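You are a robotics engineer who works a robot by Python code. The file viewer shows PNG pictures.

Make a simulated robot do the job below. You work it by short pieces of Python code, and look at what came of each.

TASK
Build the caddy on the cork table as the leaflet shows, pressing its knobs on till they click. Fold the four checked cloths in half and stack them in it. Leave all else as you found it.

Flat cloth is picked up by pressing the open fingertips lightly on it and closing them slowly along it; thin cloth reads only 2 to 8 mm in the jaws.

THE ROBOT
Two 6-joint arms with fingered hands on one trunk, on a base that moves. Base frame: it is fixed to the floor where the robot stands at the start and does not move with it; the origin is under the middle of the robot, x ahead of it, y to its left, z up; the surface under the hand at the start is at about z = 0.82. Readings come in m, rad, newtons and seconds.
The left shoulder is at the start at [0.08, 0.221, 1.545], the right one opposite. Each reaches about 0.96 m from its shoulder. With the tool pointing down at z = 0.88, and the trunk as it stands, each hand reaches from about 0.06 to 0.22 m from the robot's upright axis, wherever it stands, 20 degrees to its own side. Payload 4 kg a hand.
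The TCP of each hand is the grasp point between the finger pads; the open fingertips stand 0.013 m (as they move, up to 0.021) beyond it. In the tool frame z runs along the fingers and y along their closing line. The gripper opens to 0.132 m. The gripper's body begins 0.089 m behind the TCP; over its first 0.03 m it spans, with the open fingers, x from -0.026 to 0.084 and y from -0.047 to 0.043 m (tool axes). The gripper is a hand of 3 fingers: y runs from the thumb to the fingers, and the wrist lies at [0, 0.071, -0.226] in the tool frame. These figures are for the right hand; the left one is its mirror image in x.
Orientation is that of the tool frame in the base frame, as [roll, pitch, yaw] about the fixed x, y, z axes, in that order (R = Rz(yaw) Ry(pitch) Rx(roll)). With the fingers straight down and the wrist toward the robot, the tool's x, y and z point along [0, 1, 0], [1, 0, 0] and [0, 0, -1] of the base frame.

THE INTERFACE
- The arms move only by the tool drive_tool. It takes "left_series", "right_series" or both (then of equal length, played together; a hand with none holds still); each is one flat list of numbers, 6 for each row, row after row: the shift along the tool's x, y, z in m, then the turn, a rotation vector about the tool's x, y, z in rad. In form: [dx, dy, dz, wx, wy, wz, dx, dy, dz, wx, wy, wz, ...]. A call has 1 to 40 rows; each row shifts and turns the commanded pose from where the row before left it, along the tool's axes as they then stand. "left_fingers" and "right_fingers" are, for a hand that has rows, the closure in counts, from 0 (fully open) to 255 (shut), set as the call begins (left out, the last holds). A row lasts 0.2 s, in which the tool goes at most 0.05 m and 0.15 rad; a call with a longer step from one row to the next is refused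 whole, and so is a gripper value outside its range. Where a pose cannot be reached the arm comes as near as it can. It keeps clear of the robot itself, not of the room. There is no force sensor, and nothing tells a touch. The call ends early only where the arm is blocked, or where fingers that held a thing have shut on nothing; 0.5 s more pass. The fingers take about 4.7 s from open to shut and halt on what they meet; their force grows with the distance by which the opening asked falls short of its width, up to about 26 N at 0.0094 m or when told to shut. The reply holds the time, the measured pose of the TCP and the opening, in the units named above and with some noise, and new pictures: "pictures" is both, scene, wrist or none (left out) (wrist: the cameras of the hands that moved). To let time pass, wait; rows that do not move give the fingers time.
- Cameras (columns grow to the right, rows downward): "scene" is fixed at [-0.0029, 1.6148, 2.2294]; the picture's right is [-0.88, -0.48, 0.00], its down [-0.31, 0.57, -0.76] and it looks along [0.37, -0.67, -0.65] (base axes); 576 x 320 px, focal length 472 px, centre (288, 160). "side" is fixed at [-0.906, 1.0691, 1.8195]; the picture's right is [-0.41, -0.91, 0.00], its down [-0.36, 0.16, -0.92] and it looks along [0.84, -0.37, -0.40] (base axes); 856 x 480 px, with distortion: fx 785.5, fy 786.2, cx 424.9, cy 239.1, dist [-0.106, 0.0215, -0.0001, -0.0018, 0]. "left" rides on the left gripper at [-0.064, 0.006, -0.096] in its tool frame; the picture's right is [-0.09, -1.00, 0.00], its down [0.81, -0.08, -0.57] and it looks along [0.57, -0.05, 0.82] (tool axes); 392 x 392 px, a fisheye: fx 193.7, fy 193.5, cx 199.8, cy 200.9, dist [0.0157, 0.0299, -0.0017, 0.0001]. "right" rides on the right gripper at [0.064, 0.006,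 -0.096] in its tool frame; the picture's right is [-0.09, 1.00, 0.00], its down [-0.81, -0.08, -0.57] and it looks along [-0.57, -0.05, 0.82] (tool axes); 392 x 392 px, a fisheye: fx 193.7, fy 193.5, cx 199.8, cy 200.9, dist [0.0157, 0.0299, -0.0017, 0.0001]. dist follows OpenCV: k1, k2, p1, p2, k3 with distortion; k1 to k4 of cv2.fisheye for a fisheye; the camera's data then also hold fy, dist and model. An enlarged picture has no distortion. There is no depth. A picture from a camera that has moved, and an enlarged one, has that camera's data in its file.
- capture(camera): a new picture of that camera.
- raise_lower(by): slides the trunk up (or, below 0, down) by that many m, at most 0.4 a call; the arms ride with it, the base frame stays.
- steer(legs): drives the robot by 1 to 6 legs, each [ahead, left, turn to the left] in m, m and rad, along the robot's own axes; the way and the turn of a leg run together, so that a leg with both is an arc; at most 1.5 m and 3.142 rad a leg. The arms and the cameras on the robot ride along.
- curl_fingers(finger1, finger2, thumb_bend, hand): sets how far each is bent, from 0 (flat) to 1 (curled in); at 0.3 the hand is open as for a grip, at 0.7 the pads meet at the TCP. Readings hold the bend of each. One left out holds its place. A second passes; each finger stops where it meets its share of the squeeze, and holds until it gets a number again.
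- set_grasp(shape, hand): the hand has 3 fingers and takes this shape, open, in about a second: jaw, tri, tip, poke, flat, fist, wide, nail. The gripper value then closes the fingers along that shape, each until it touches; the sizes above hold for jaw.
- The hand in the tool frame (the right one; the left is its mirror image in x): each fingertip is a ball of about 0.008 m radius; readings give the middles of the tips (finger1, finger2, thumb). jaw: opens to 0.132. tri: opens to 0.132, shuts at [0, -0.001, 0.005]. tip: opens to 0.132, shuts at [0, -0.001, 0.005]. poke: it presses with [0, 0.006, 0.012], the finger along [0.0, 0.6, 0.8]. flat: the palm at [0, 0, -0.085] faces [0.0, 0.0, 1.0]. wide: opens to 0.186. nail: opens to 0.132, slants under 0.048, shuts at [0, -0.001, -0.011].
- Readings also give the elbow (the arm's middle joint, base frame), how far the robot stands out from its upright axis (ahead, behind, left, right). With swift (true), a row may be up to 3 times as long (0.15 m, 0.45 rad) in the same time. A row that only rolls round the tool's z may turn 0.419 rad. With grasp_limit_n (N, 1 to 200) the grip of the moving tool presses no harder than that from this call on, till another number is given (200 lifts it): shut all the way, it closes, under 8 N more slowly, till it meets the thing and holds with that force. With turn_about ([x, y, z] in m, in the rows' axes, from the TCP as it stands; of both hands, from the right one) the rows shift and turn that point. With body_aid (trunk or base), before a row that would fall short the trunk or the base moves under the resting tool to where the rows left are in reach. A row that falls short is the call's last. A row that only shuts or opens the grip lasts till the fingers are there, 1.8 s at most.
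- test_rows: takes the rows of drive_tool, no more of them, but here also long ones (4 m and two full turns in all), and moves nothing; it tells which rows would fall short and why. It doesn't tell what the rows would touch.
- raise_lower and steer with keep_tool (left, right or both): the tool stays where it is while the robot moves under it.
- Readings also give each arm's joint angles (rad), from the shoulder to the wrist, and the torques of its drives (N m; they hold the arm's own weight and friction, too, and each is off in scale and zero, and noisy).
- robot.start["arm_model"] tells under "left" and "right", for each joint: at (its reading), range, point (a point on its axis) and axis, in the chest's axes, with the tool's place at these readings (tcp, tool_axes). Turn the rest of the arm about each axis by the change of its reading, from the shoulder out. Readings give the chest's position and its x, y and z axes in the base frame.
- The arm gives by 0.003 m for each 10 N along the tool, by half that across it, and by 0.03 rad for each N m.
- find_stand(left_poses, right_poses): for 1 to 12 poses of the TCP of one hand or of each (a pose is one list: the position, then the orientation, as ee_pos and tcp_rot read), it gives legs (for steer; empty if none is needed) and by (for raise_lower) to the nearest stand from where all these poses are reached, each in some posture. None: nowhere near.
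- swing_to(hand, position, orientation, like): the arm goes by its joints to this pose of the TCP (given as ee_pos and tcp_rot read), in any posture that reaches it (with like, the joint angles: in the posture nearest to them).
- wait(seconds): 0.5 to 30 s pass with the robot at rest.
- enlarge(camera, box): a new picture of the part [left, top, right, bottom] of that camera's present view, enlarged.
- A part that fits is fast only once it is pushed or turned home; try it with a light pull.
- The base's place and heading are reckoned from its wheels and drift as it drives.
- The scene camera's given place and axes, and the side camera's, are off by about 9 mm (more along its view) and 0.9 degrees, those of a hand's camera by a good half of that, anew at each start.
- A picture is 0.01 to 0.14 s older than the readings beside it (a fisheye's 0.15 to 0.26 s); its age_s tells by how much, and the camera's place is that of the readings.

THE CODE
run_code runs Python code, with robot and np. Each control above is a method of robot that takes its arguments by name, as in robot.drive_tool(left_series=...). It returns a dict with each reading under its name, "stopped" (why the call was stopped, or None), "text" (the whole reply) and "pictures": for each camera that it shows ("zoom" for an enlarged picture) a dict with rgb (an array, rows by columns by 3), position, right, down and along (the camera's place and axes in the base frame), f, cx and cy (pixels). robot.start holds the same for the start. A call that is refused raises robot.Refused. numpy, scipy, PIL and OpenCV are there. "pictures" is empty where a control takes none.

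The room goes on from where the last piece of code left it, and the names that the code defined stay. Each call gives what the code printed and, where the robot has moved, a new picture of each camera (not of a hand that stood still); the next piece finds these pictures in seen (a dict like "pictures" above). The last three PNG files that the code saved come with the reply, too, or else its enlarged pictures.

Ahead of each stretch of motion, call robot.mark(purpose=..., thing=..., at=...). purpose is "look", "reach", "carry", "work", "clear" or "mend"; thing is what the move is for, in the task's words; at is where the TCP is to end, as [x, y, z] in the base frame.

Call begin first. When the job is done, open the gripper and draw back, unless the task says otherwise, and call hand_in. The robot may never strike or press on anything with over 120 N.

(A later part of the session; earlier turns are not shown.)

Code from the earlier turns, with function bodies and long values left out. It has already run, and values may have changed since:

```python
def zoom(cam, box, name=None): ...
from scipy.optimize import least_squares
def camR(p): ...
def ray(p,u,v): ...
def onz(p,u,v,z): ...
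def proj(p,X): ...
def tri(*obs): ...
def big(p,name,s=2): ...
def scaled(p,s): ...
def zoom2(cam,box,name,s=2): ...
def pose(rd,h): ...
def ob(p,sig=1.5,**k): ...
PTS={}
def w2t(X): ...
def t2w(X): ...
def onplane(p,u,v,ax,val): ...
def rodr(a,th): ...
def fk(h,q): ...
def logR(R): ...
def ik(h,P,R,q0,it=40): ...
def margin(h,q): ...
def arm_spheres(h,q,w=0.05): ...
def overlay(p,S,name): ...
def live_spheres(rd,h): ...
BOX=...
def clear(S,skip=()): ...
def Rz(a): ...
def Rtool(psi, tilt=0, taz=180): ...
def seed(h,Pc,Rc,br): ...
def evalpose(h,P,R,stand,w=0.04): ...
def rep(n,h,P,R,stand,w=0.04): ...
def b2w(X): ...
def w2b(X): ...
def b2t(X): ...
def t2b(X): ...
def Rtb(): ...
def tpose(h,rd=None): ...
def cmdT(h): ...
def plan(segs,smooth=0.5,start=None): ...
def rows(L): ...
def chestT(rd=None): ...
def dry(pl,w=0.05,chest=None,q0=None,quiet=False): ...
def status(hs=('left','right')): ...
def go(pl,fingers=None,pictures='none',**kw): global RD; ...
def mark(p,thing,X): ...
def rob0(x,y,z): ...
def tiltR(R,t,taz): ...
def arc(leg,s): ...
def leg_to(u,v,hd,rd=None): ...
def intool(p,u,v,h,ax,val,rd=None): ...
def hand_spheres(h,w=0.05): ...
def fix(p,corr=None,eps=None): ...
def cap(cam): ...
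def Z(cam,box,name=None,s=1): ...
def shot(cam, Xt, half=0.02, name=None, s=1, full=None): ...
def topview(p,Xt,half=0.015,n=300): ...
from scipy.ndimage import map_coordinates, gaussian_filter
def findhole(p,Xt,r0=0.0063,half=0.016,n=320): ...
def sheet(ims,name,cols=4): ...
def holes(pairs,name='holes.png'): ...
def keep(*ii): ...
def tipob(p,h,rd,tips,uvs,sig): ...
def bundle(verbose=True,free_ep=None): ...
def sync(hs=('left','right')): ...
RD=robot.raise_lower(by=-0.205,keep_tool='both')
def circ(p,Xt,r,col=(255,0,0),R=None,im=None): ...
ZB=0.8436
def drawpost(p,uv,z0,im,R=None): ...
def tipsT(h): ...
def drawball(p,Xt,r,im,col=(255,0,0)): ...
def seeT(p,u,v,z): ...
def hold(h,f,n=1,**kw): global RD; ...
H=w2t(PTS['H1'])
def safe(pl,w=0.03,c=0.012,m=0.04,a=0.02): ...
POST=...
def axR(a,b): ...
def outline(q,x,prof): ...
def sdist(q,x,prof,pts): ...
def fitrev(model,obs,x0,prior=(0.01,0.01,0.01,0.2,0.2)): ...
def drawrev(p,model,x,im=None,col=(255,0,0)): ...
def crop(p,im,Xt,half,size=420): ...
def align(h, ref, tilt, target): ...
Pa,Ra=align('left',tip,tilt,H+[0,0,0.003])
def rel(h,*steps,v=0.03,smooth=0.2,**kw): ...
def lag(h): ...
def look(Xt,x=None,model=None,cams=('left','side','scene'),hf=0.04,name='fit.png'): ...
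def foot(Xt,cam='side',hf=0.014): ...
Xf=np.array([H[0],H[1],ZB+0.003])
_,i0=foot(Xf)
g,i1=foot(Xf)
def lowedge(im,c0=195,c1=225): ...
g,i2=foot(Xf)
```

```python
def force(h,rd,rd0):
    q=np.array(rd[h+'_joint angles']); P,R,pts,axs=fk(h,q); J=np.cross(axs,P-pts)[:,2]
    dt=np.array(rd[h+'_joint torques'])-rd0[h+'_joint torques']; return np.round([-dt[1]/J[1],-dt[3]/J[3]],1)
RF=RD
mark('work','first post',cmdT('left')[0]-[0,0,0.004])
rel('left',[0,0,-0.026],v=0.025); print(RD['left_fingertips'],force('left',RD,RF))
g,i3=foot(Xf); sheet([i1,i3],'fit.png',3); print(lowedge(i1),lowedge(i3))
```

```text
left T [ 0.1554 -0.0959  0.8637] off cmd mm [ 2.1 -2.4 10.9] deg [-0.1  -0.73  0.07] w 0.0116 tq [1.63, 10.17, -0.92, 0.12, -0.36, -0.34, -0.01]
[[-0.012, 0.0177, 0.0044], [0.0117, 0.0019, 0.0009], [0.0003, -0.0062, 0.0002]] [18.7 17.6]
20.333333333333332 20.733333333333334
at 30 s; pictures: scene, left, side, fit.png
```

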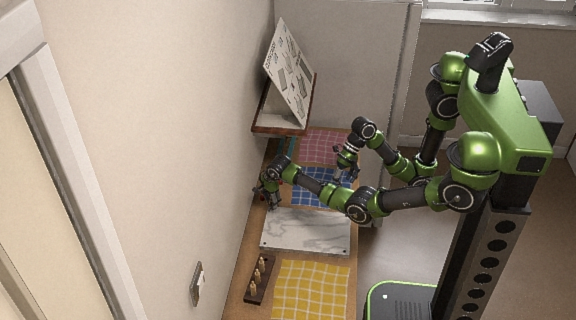

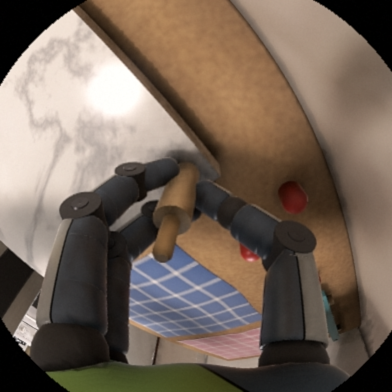

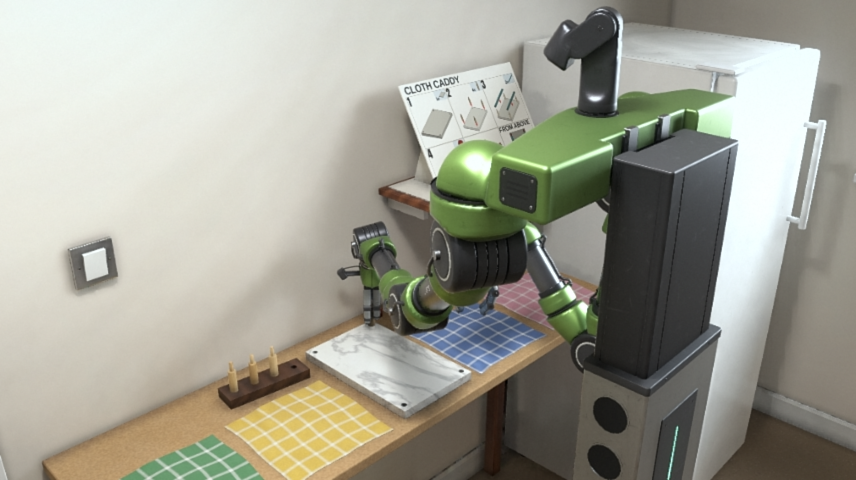

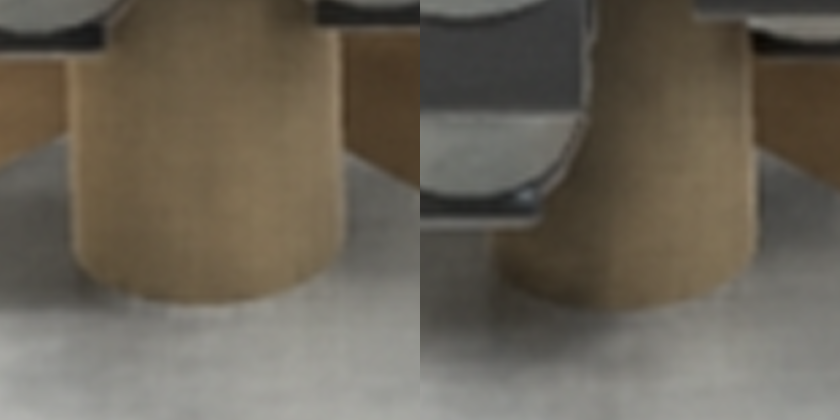

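```python
def postpose(X,z,psi):
    D=Rz(psi-137); return np.array([X[0],X[1],z])+D@[0.0032,-0.0023,0],D@Ra
def addpost(n):
    X=w2t(PTS[n]); BOX['post'+n]=([X[0]-0.011,X[1]-0.011,0.84],[X[0]+0.011,X[1]+0.011,0.917])
def clear(S,skip=()):
    best=(9,None,None)
    for n,(lo,hi) in BOX.items():
        if n in skip: continue
        dd=np.linalg.norm(np.maximum(0,np.maximum(np.array(lo)-S[:,:3],S[:,:3]-np.array(hi))),axis=1)-S[:,3]
        if n=='table' or n[:4] in('post','rail'): dd[:18]=9
        i=dd.argmin()
        if dd[i]<best[0]: best=(round(float(dd[i]),3),n,int(i))
    return best
for n in('H1','H2','H3','H4'): addpost(n)
mark('clear','first post',cmdT('left')[0]+[0,0,0.09])
rel('left',[0,0,0.0098],v=0.05)
hold('left',184)
Pn,Rn=cmdT('left'); X2=w2t(PTS['P2f'])+[0.001,0,0]
Pg,Rg=postpose(X2,0.879,150)
pl=plan([dict(left=([Pn[0],Pn[1],0.93],None),v=0.14),dict(left=([Pn[0]-0.01,Pn[1]+0.03,0.95],None),v=0.2),dict(left=([Pg[0],Pg[1]-0.02,0.95],Rg)),dict(left=([Pg[0],Pg[1],0.935],Rg),v=0.12),dict(left=(Pg,Rg),v=0.09)],0.4)
mark('reach','second post',Pg)
if safe(pl,0.037):
    go(pl); G=look([X2[0],X2[1],0.88],np.array([X2[0]-0.001,X2[1],0.8444,0,0]),POST,hf=0.045)
```

```text
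left T [ 0.155  -0.0944  0.865 ] off cmd mm [ 1.8 -1.   2.4] deg [ 0.05 -0.32 -0.03] w 0.0106 tq [0.29, 18.6, -1.04, 5.28, 0.21, -0.27, 0.12]
left T [ 0.1536 -0.0933  0.8631] off cmd mm [0.4 0.1 0.5] deg [-0.04 -0.08  0.08] w 0.0364 tq [-0.07, 22.65, -0.48, 7.0, 0.18, 0.43, 0.1]
[[-0.0118, 0.0275, 0.0055], [0.0117, 0.0267, 0.0049], [-0.0002, -0.0262, 0.0035]] [0.58, 0.58, 0.59] 32.4
left rows 16 margin (0.16, 'j', 7, 3) clear (0.018, 'wall', 22, 0) err 0 dq 0.12 end [ 0.03  0.5   1.41  0.3  -1.38  2.61]
between arms (0.077, 32, 15, 0)
left T [0.144  0.2135 0.8789] off cmd mm [ 0.5  0.1 -0.1] deg [-0.19 -0.26 -0.2 ] w 0.0368 tq [-0.62, 18.11, -0.67, 6.88, 0.17, 0.35, 0.1]
at 37 s; pictures: scene, left, side, fit.png
```

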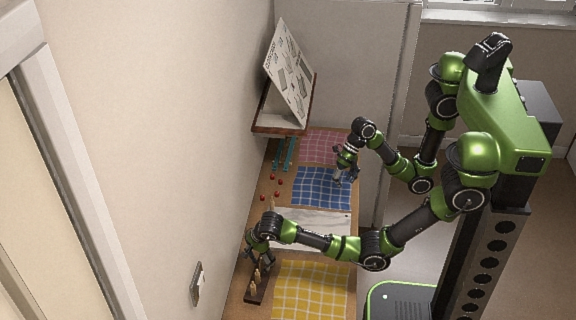

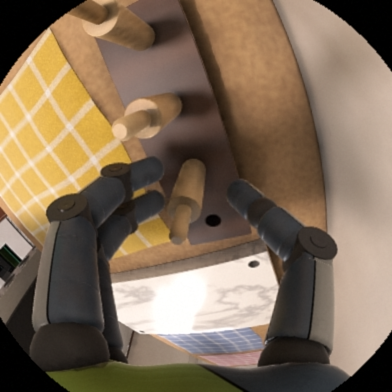

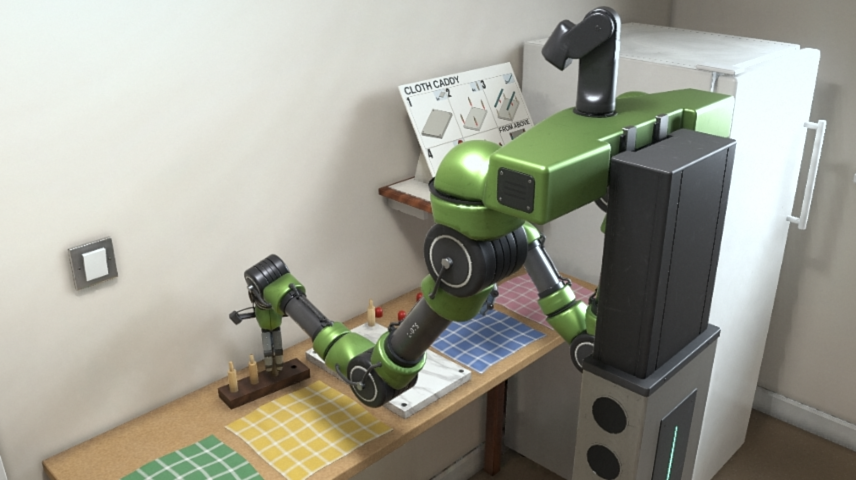

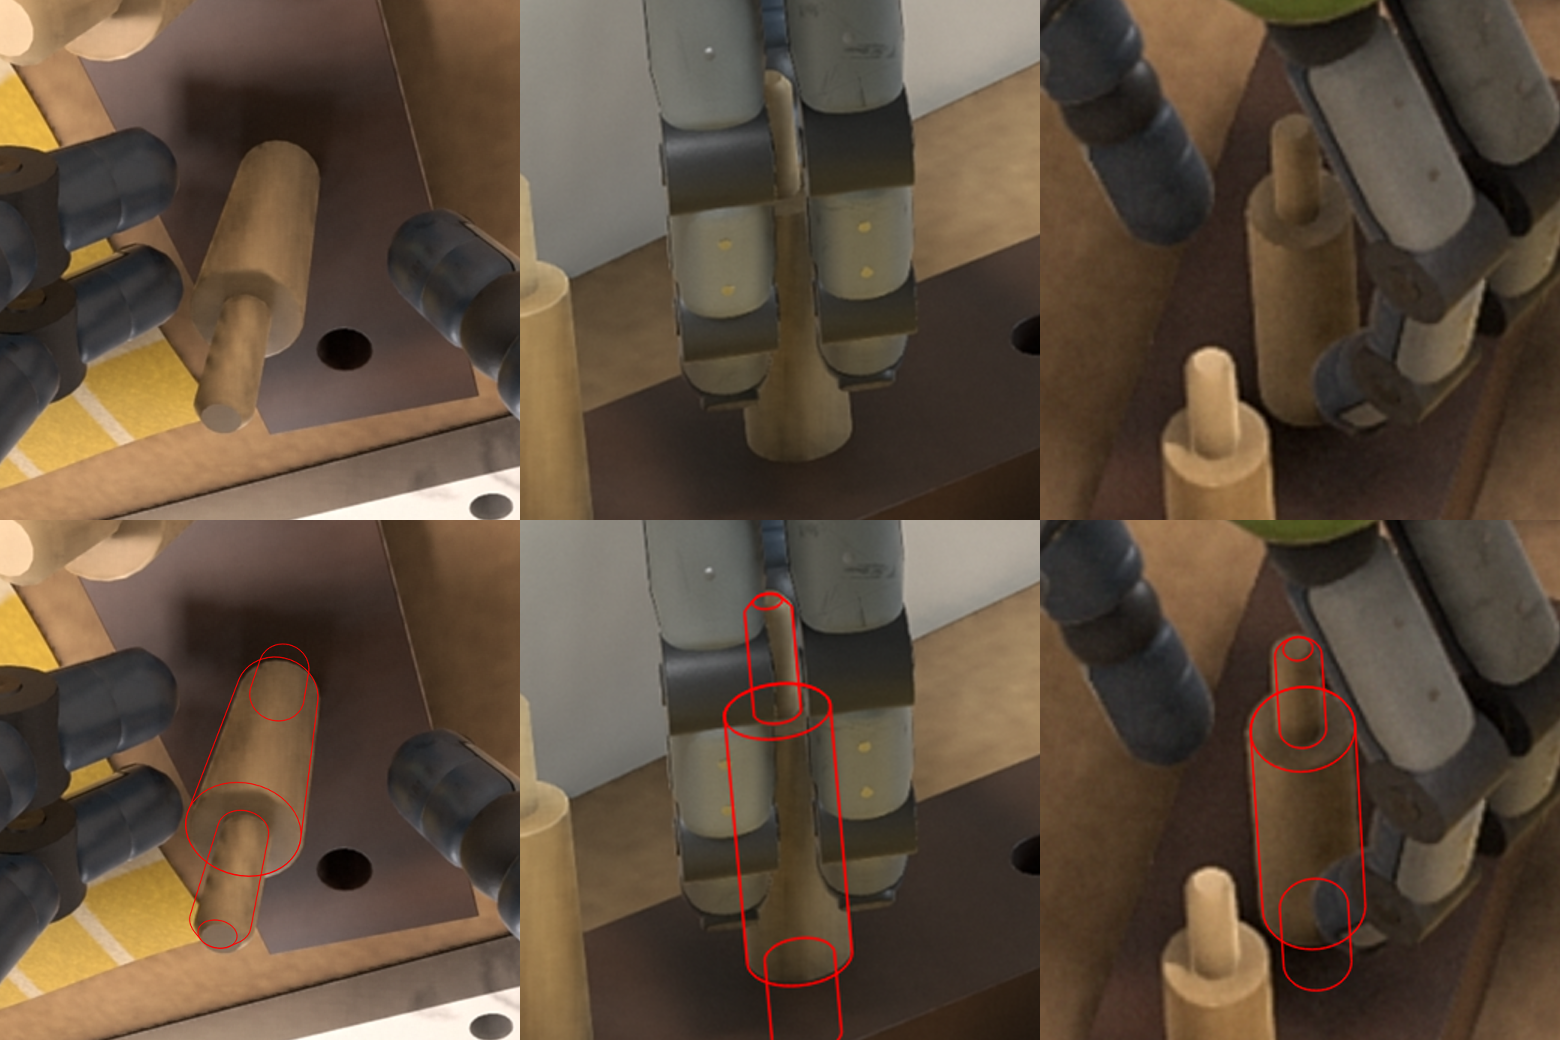

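```python
holes([('left','H2'),('side','H3'),('side','H4'),('scene','H4')])
hold('left',255)
def carrypost(n,psi,thing,via=()):
    Pn,Rn=cmdT('left'); H=w2t(PTS[n]); Ph,Rp=postpose(H,0.879-0.0015+0.018+0.005,psi)
    d=Ph-Pn; d[2]=0; d/=np.linalg.norm(d)
    mark('carry',thing,Ph)
    pl=plan([dict(left=(Pn+[0,0,0.026],None),v=0.06),dict(left=(Pn+d*0.015+[0,0,0.04],None),v=0.12),*via,dict(left=(Ph-d*0.015+[0,0,0.016],Rp),v=0.2),dict(left=(Ph,Rp),v=0.06)],0.5)
    if safe(pl,0.01):
        go(pl); print(RD['left_fingertips'])
        return look([H[0],H[1],0.88],np.array([H[0],H[1],ZB+0.023,0,0]),POST,hf=0.048)
G=carrypost('H2',137,'second post')
```

```text
0 left H2 off mm [-0.7  -0.69] r 6.57 fit 0.02
1 side H3 off mm [ 0.09 -0.01] r 6.52 fit 0.03
2 side H4 off mm [ 0.11 -0.09] r 6.53 fit 0.04
3 scene H4 off mm [-0.03  0.2 ] r 6.45 fit 0.05
left T [0.1437 0.2134 0.8786] off cmd mm [ 0.3  0.  -0.4] deg [-0.13 -0.16 -0.2 ] w 0.0086 tq [0.16, 18.94, -0.77, 7.18, 0.24, 0.55, 0.1]
[[-0.0117, 0.0071, 0.0028], [0.0133, 0.0137, 0.0053], [0.0003, -0.0124, 0.0026]] [0.71, 0.67, 0.67] 38.4
left rows 10 margin (0.36, 'j', 7, 4) clear (0.018, 'wall', 22, 9) err 0 dq 0.06 end [-0.18  0.59  1.33  0.31 -1.39  2.59]
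between arms (0.196, 33, 15, 10)
left T [0.1542 0.0871 0.901 ] off cmd mm [ 0.8 -0.4  0.5] deg [ 0.12 -0.07  0.08] w 0.0086 tq [0.53, 18.8, -0.22, 6.44, 0.29, 0.5, 0.19]
[[-0.0121, 0.0055, 0.0042], [0.0133, 0.0137, 0.0053], [0.0003, -0.0124, 0.0026]]
at 41 s; pictures: scene, left, side, holes.png, fit.png
```

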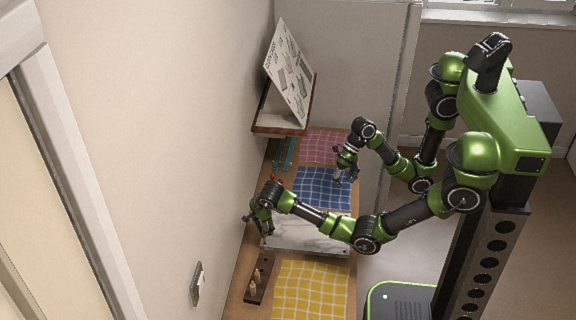

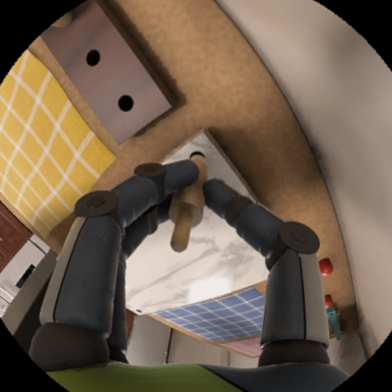

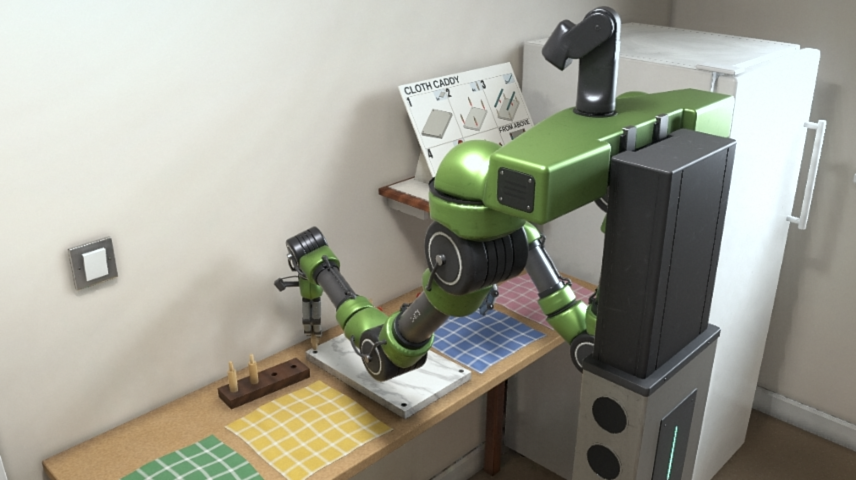

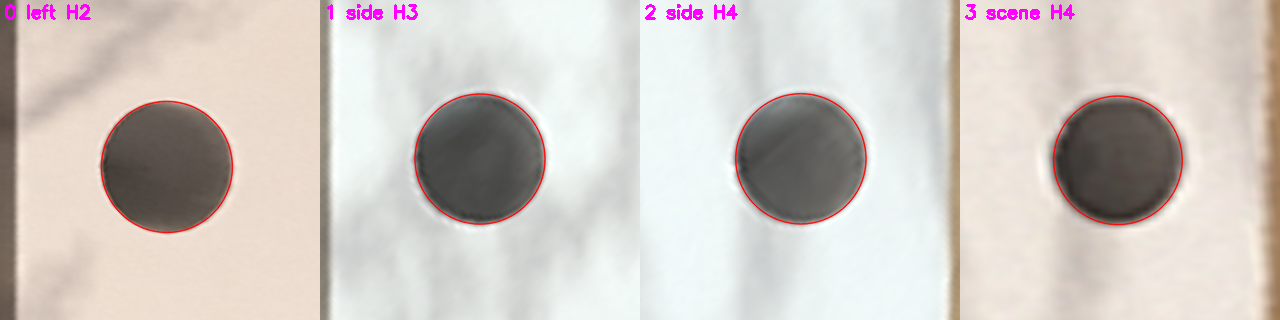

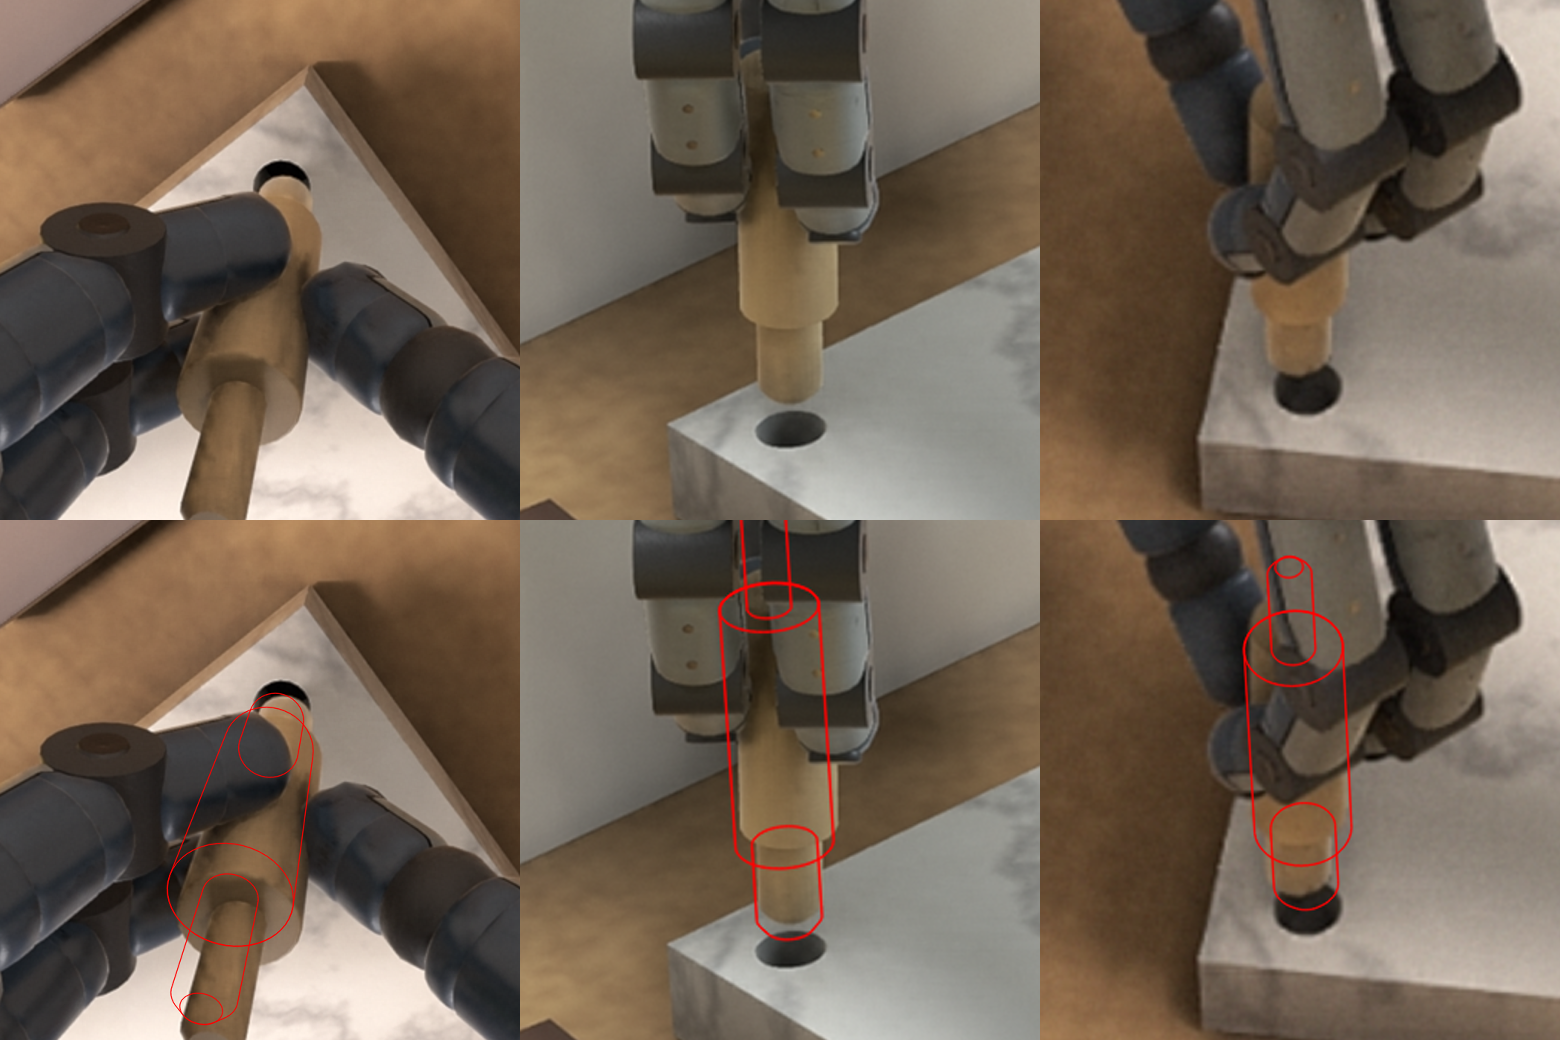

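```python
def vpic(p,Xt,half,size=520,col=0):
    q=fix(p); X=t2w(Xt); u,v=proj(q,X)[0]; r=q['f']*half/((X-q['position'])@q['along']); s=size/(2*r)
    o=dict(p); o['rgb']=crop(p,p['rgb'],Xt,half,size); o['f']=p['f']*s; o['cx']=p['cx']*s+size/2-s*u; o['cy']=p['cy']*s+size/2-s*v; o['col']=col*size; return o
def look(Xt,x=None,model=None,cams=('left','side','scene'),hf=0.04,name='fit.png'):
    G={}; a=[];b=[]
    for c in cams:
        g=shot(c,Xt,hf*1.15,s=1 if c=='side' else 2)
        if g is None: continue
        G[c]=vpic(g,Xt,hf,520,len(b)); b.append(G[c]['rgb'])
        if x is not None: a.append(drawrev(G[c],model,x))
    sheet(b+a,name,len(b)); return G
def clicks(G,**cams):
    return [(G[c],{k:[(u-G[c]['col'],v) for u,v in pts] for k,pts in d.items()}) for c,d in cams.items()]
def showfit(G,model,x,name='fit.png'): sheet([drawrev(g,model,x) for g in G.values()],name,len(G))
H=w2t(PTS['H2'])
G={c:vpic(g,[H[0],H[1],0.88],0.048,520,i) for i,(c,g) in enumerate(G.items())}
ob3=clicks(G,left=dict(body=[(321,235),(197,330),(183,370),(305,370)],ten=[(287,175),(311,190)],sh=[(178,395),(270,442),(302,400),(240,357)],pin=[(197,440),(183,495),(260,440),(251,500)]),
 side=dict(body=[(738,245),(741,305),(837,245),(838,305),(790,330)],ten=[(757,335),(758,385),(822,330),(823,385),(791,404)]),
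 scene=dict(body=[(1249,120),(1252,285),(1349,260),(1348,295)],ten=[(1267,330),(1268,352),(1332,325),(1332,350),(1300,375)]))
x0=np.array([H[0],H[1],ZB+0.024,0,0])
for obs in(ob3[:1],ob3[1:],ob3):
    x=fitrev(POST,obs,x0); tip=x[:3]-axR(*x[3:])[:,2]*0.018; print(x[:3],np.degrees(x[3:]),'tip',tip-H)
showfit(G,POST,x)
```

```text
rms mm 0.28
[0.1511 0.0878 0.8671] [ 2.4757 -3.0478] tip [ 0.0018 -0.0012  0.0055]
rms mm 0.13
[0.151  0.0878 0.8688] [ 1.8947 -1.3951] tip [ 0.0012 -0.0014  0.0073]
rms mm 0.33
[0.1511 0.0878 0.8685] [ 1.4921 -1.8158] tip [ 0.0014 -0.0015  0.007 ]
at 41 s; pictures: fit.png
```

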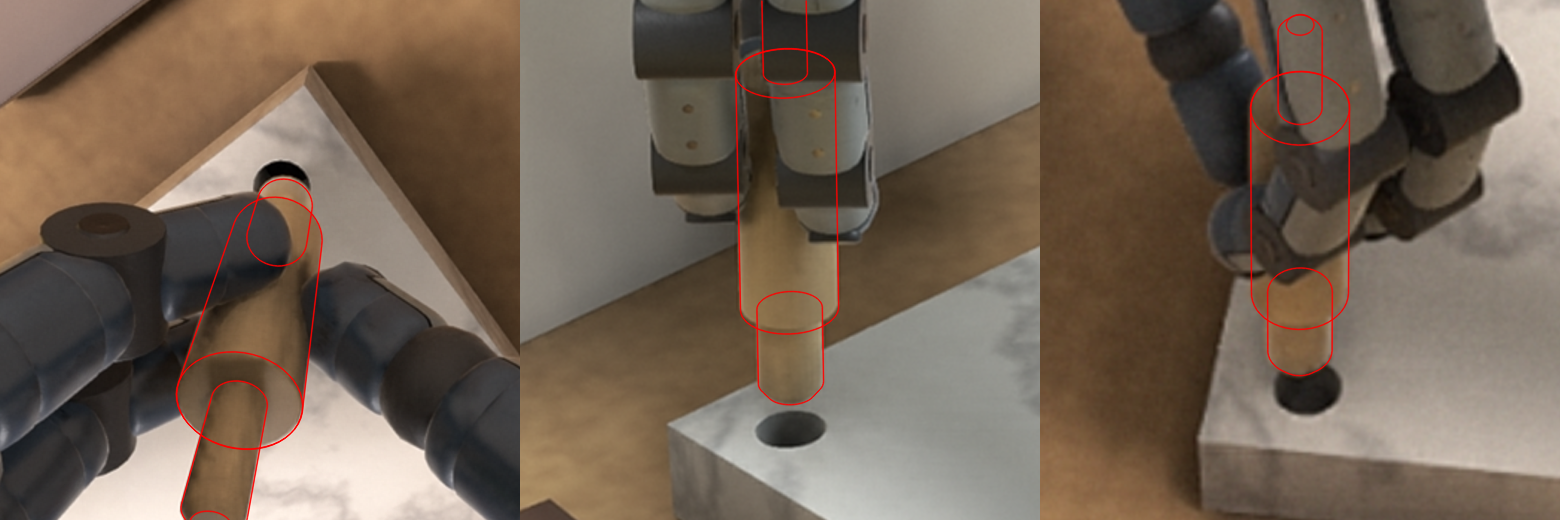

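```python
def insertpost(H,tip,tilt,thing):
    global RF
    RF=RD; Pa,Rr=align('left',H+tip,np.radians(tilt),H+[0,0,0.002])
    mark('work',thing,Pa-[0,0,0.02])
    pl=plan([dict(left=(Pa,Rr),v=0.02,w=0.15),dict(left=(Pa-[0,0,0.004],Rr),v=0.015),dict(left=(Pa-[0,0,0.0245],Rr),v=0.03)],0.2)
    go(pl); print(RD['left_fingertips'],force('left',RD,RF))
    return look([H[0],H[1],0.865],np.array([H[0],H[1],ZB,0,0]),POST,hf=0.04)
G=insertpost(H,np.array([0.0011,-0.0013,0.007]),[1.7,-1.7],'second post')
```

```text
left T [0.1547 0.09   0.8751] off cmd mm [ 0.9 -0.3  4.2] deg [-0.09 -0.46  0.09] w 0.0084 tq [-0.56, 16.73, -0.2, 4.46, 0.32, 0.36, 0.1]
[[-0.0121, 0.0055, 0.0042], [0.0119, 0.0119, 0.0047], [0.0003, -0.0124, 0.0026]] [3.4 5.2]
at 43 s; pictures: scene, left, side, fit.png
```

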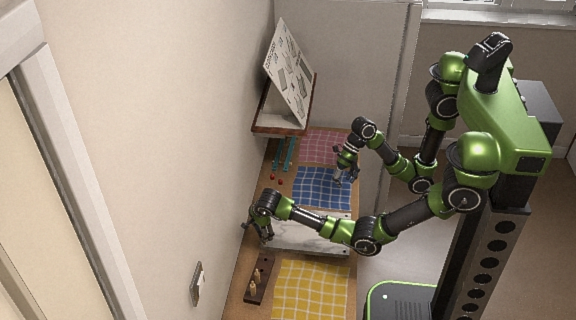

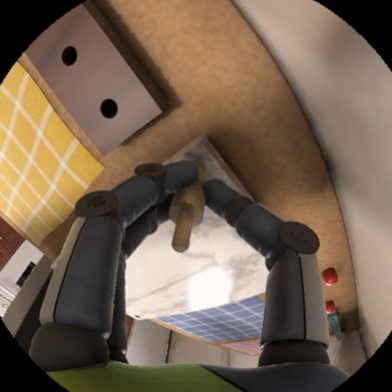

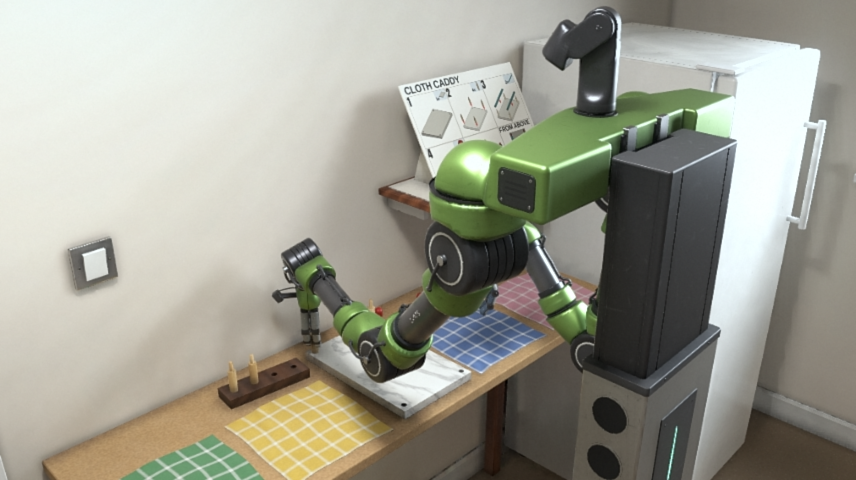

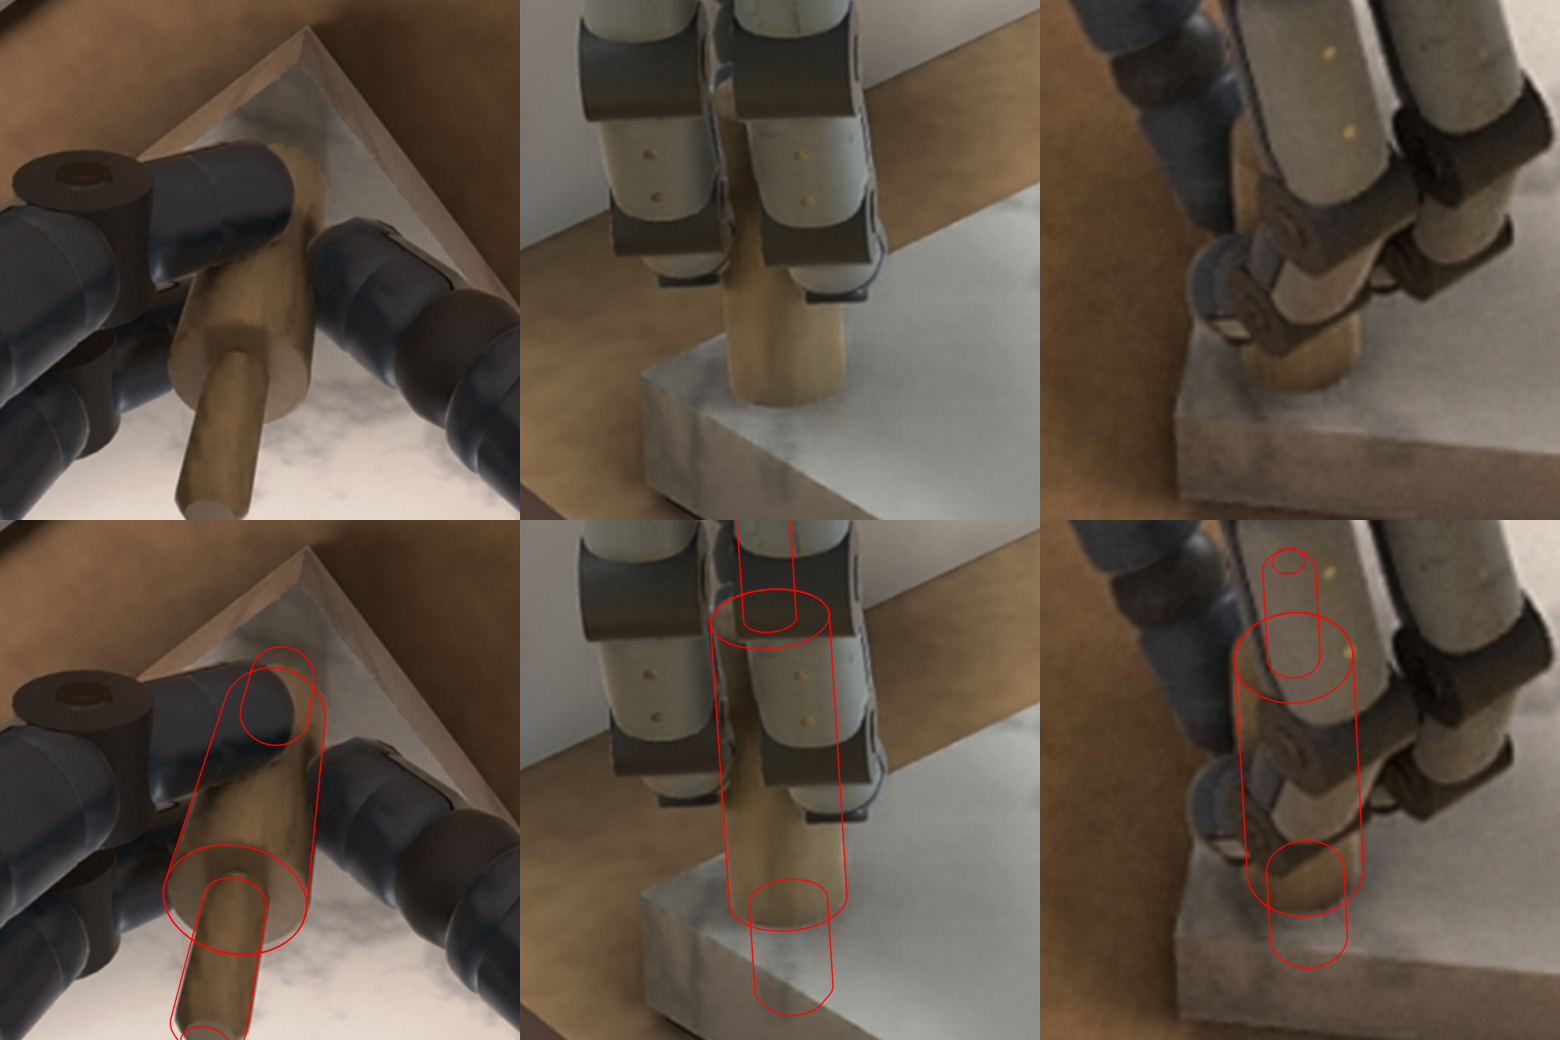

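```python
def release_and_next(X,thing,right=None):
    Pn,Rn=cmdT('left'); up=max(0,lag('left')[2]-0.0005)
    mark('clear','post',Pn+[0,0,0.06])
    go(plan([dict(left=(Pn+[0,0,up],None),t=0.2),dict(left=(None,None),t=0.8)],0.1),fingers={'left':184})
    Pn,Rn=cmdT('left'); Pg,Rg=postpose(X,0.879,150); d=Pg-Pn; d[2]=0; d/=np.linalg.norm(d)
    segs=[dict(left=([Pn[0],Pn[1],0.93],None),v=0.14),dict(left=(Pn*[1,1,0]+d*0.025+[0,0,0.95],None),v=0.2),dict(left=(Pg*[1,1,0]-d*0.02+[0,0,0.95],Rg)),dict(left=([Pg[0],Pg[1],0.935],Rg),v=0.12),dict(left=(Pg,Rg),v=0.09)]
    if right:
        for i,r in right.items(): segs[i]['right']=r
    pl=plan(segs,0.4); mark('reach',thing,Pg)
    if RD['left_width']>0.03 and safe(pl,0.037):
        go(pl); return look([X[0],X[1],0.88],np.array([X[0],X[1],0.8444,0,0]),POST,hf=0.045)
sync(['right'])
Rrail=Rtool(-177.4,5,182.6)
G=release_and_next(w2t(PTS['P3f'])+[0.0008,-0.0003,0],'third post',right={0:([-0.12,-0.19,0.97],Rtool(-141,1)),1:([-0.11,-0.22,0.965],Rtool(-145,1)),2:([-0.01,-0.43,0.90],Rtool(-174,4.5)),3:([0.0,-0.45,0.89],Rrail)})
```

```text
left T [0.1547 0.0898 0.8744] off cmd mm [ 0.9 -0.5 -0.2] deg [-0.13 -0.34  0.09] w 0.0374 tq [1.08, 19.16, -0.35, 6.65, 0.39, 0.21, 0.12]
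left rows 15 margin (0.39, 'j', 7, 7) clear (0.015, 'wall', 22, 0) err 0 dq 0.07 end [ 0.12  0.53  1.37  0.34 -1.39  2.52]
right rows 15 margin (0.07, 'j', 4, 0) clear (0.057, 'shelf', 26, 12) err 0 dq 0.1 end [ 0.57  0.2   1.87  0.43 -1.4   2.6 ]
between arms (0.199, 33, 15, 0)
left T [0.1504 0.2624 0.8789] off cmd mm [ 0.9 -0.3 -0.1] deg [-0.13 -0.16 -0.09] w 0.0374 tq [0.3, 18.56, -0.65, 6.39, 0.31, 0.31, 0.09]
right T [-0.0001 -0.4504  0.8896] off cmd mm [-0.1 -0.4 -0.4] deg [0.11 0.1  0.16] w 0.034 tq [-1.19, 13.74, -0.28, 5.58, 0.17, 0.74, 0.12]
at 48 s; pictures: scene, right, left, side, fit.png
```

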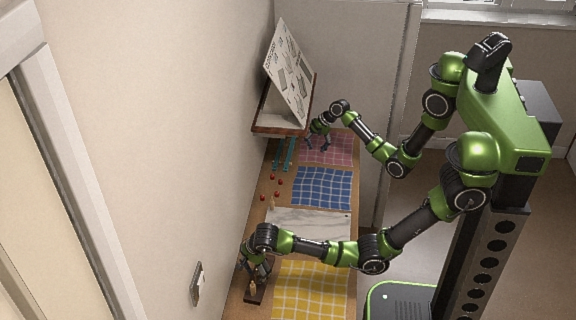

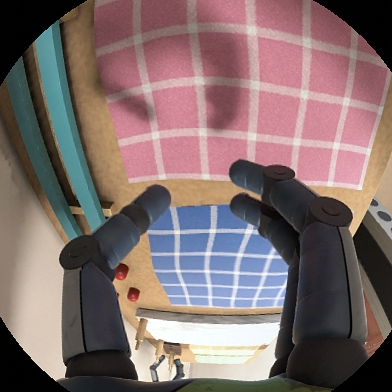

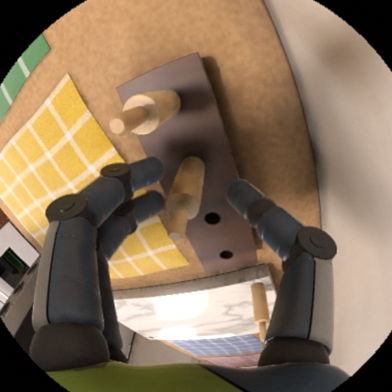

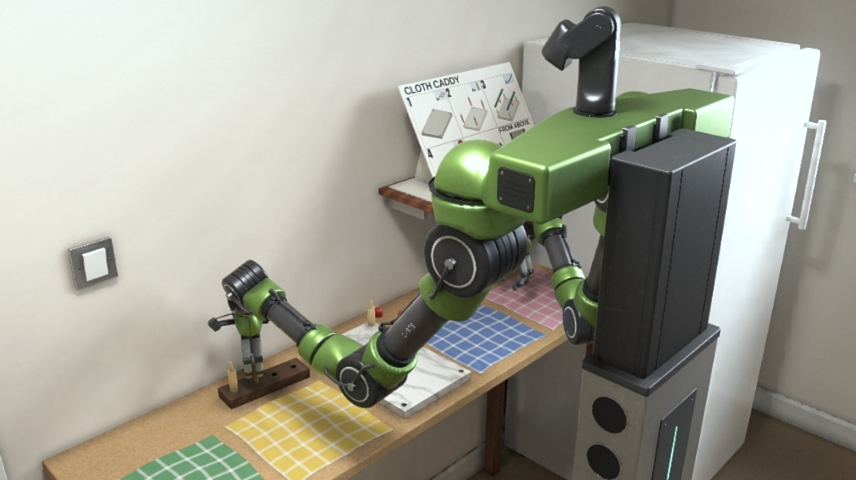

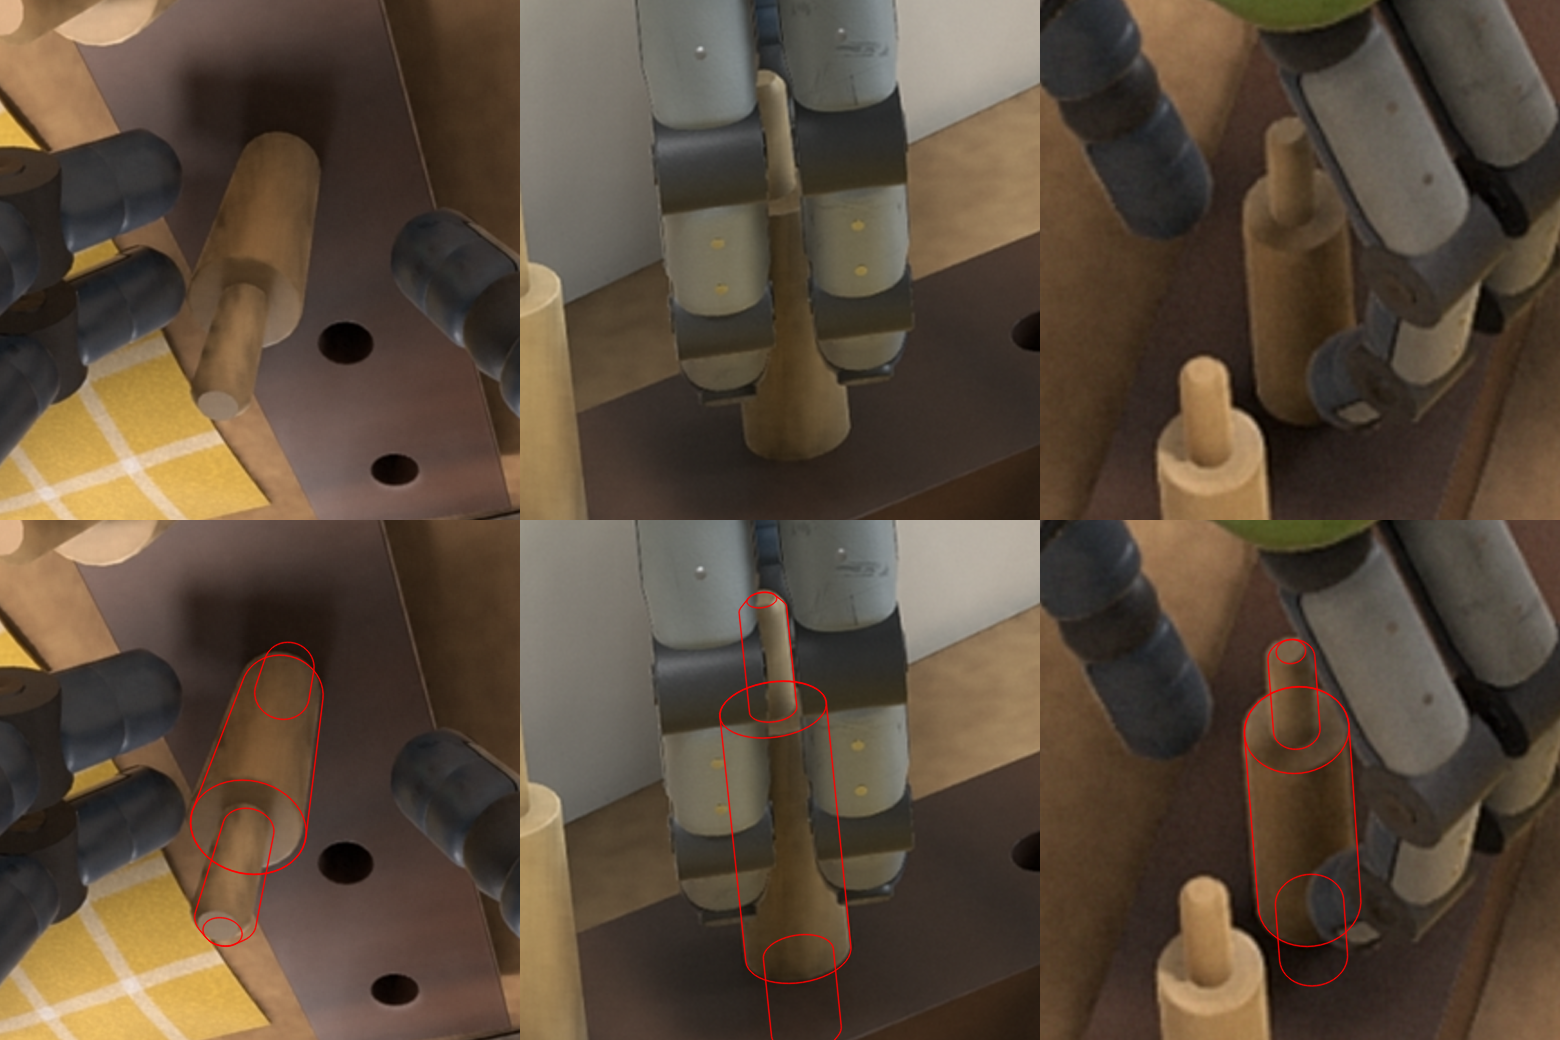

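```python
hold('left',255)
G=carrypost('H4',105,'third post')
```

```text
left T [0.1502 0.2619 0.8789] off cmd mm [ 0.7 -0.8 -0.1] deg [-0.13 -0.16 -0.09] w 0.01 tq [0.01, 20.14, -0.82, 6.52, 0.36, 0.46, 0.1]
[[-0.0124, 0.0041, 0.0018], [0.012, 0.0158, 0.0057], [0.0001, -0.0077, 0.0013]] [0.72, 0.65, 0.68] 49.7
left rows 19 margin (0.32, 'j', 6, 13) clear (0.03, 'wall', 15, 0) err 0 dq 0.09 end [-0.75  0.13  2.03  0.3  -1.62  2.67]
between arms (0.151, 21, 36, 19)
left T [-0.1475 -0.0935  0.8998] off cmd mm [ 1.  -0.2 -0.7] deg [-0.05 -0.16  0.23] w 0.0086 tq [0.52, 10.58, -1.25, 5.71, 0.26, 0.47, 0.14]
[[-0.0121, 0.003, 0.0031], [0.012, 0.0158, 0.0057], [0.0001, -0.0077, 0.0013]]
at 55 s; pictures: scene, left, side, fit.png
```

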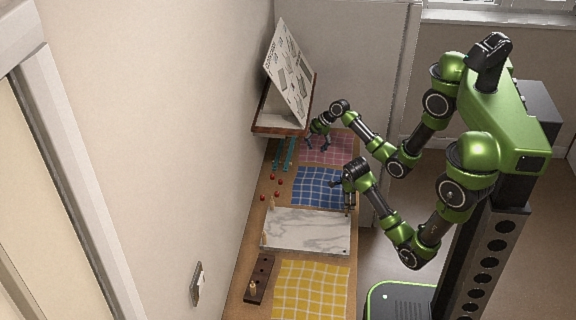

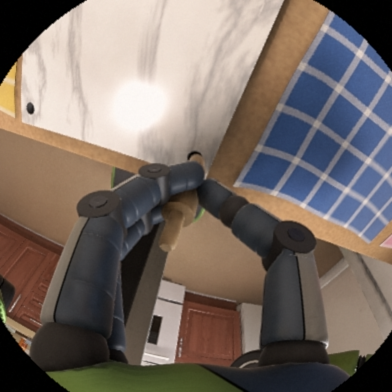

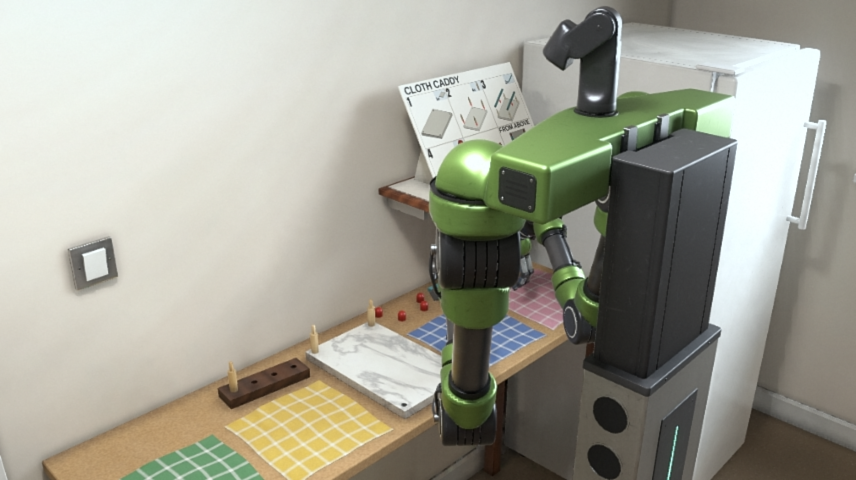

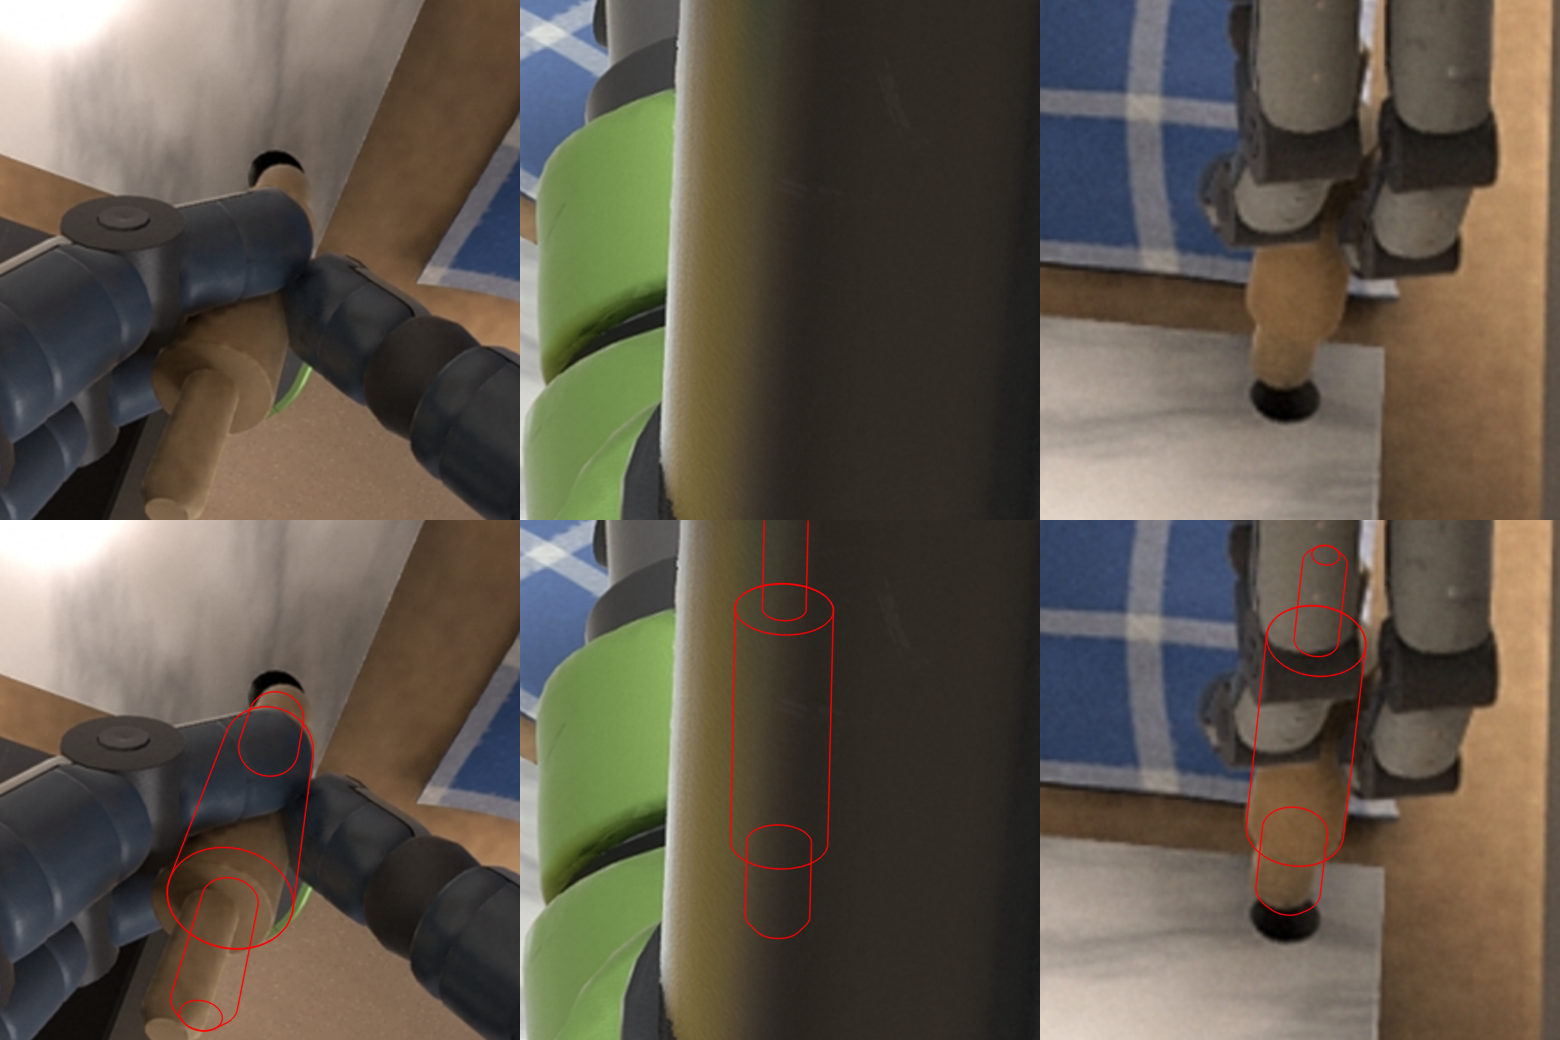

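```python
H=w2t(PTS['H4'])
ob3=clicks(G,left=dict(body=[(286,345),(279,375)],ten=[(285,164),(304,180),(262,177)],sh=[(153,375),(240,432),(273,397),(200,342),(166,410)],pin=[(178,405),(146,480),(234,420),(208,485)],top=[(145,508),(188,513),(165,498)]),
 scene=dict(body=[(1249,265),(1247,310),(1346,280),(1343,310)],ten=[(1254,340),(1252,365),(1317,345),(1313,372),(1283,390)]))
x0=np.array([H[0],H[1],ZB+0.023,0,0])
for obs in(ob3[:1],ob3):
    x=fitrev(POST,obs,x0); tip=x[:3]-axR(*x[3:])[:,2]*0.018; print(x[:3],np.degrees(x[3:]),'tip',tip-H)
def rim(p,pts,z,r,c0):
    Pp=np.array([seeT(p,u,v,z)[:2] for u,v in pts]); return least_squares(lambda c:np.linalg.norm(Pp-c,axis=1)-r,c0[:2]).x
print('hole in hand cam',rim(G['left'],[(249,176),(254,160),(276,150),(296,158),(303,172)],ZB,0.0065,H)-H[:2])
gr=shot('right',[H[0],H[1],0.87],0.05,s=2); G['side']=vpic(gr,[H[0],H[1],0.87],0.05)
ims=[drawrev(g,POST,x) for g in G.values()]
for g,im in zip(G.values(),ims): circ(g,H,0.0065,(0,255,0),im=im)
sheet(ims,'fit.png',3)
```

```text
rms mm 0.34
[-0.1497 -0.0903  0.8652] [-2.6851 -5.1601] tip [ 0.0018 -0.0015  0.0037]
rms mm 0.4
[-0.1497 -0.0902  0.8664] [-2.6755 -4.0207] tip [ 0.0015 -0.0014  0.0049]
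hole in hand cam [0.0014 0.001 ]
at 55 s; pictures: fit.png
```

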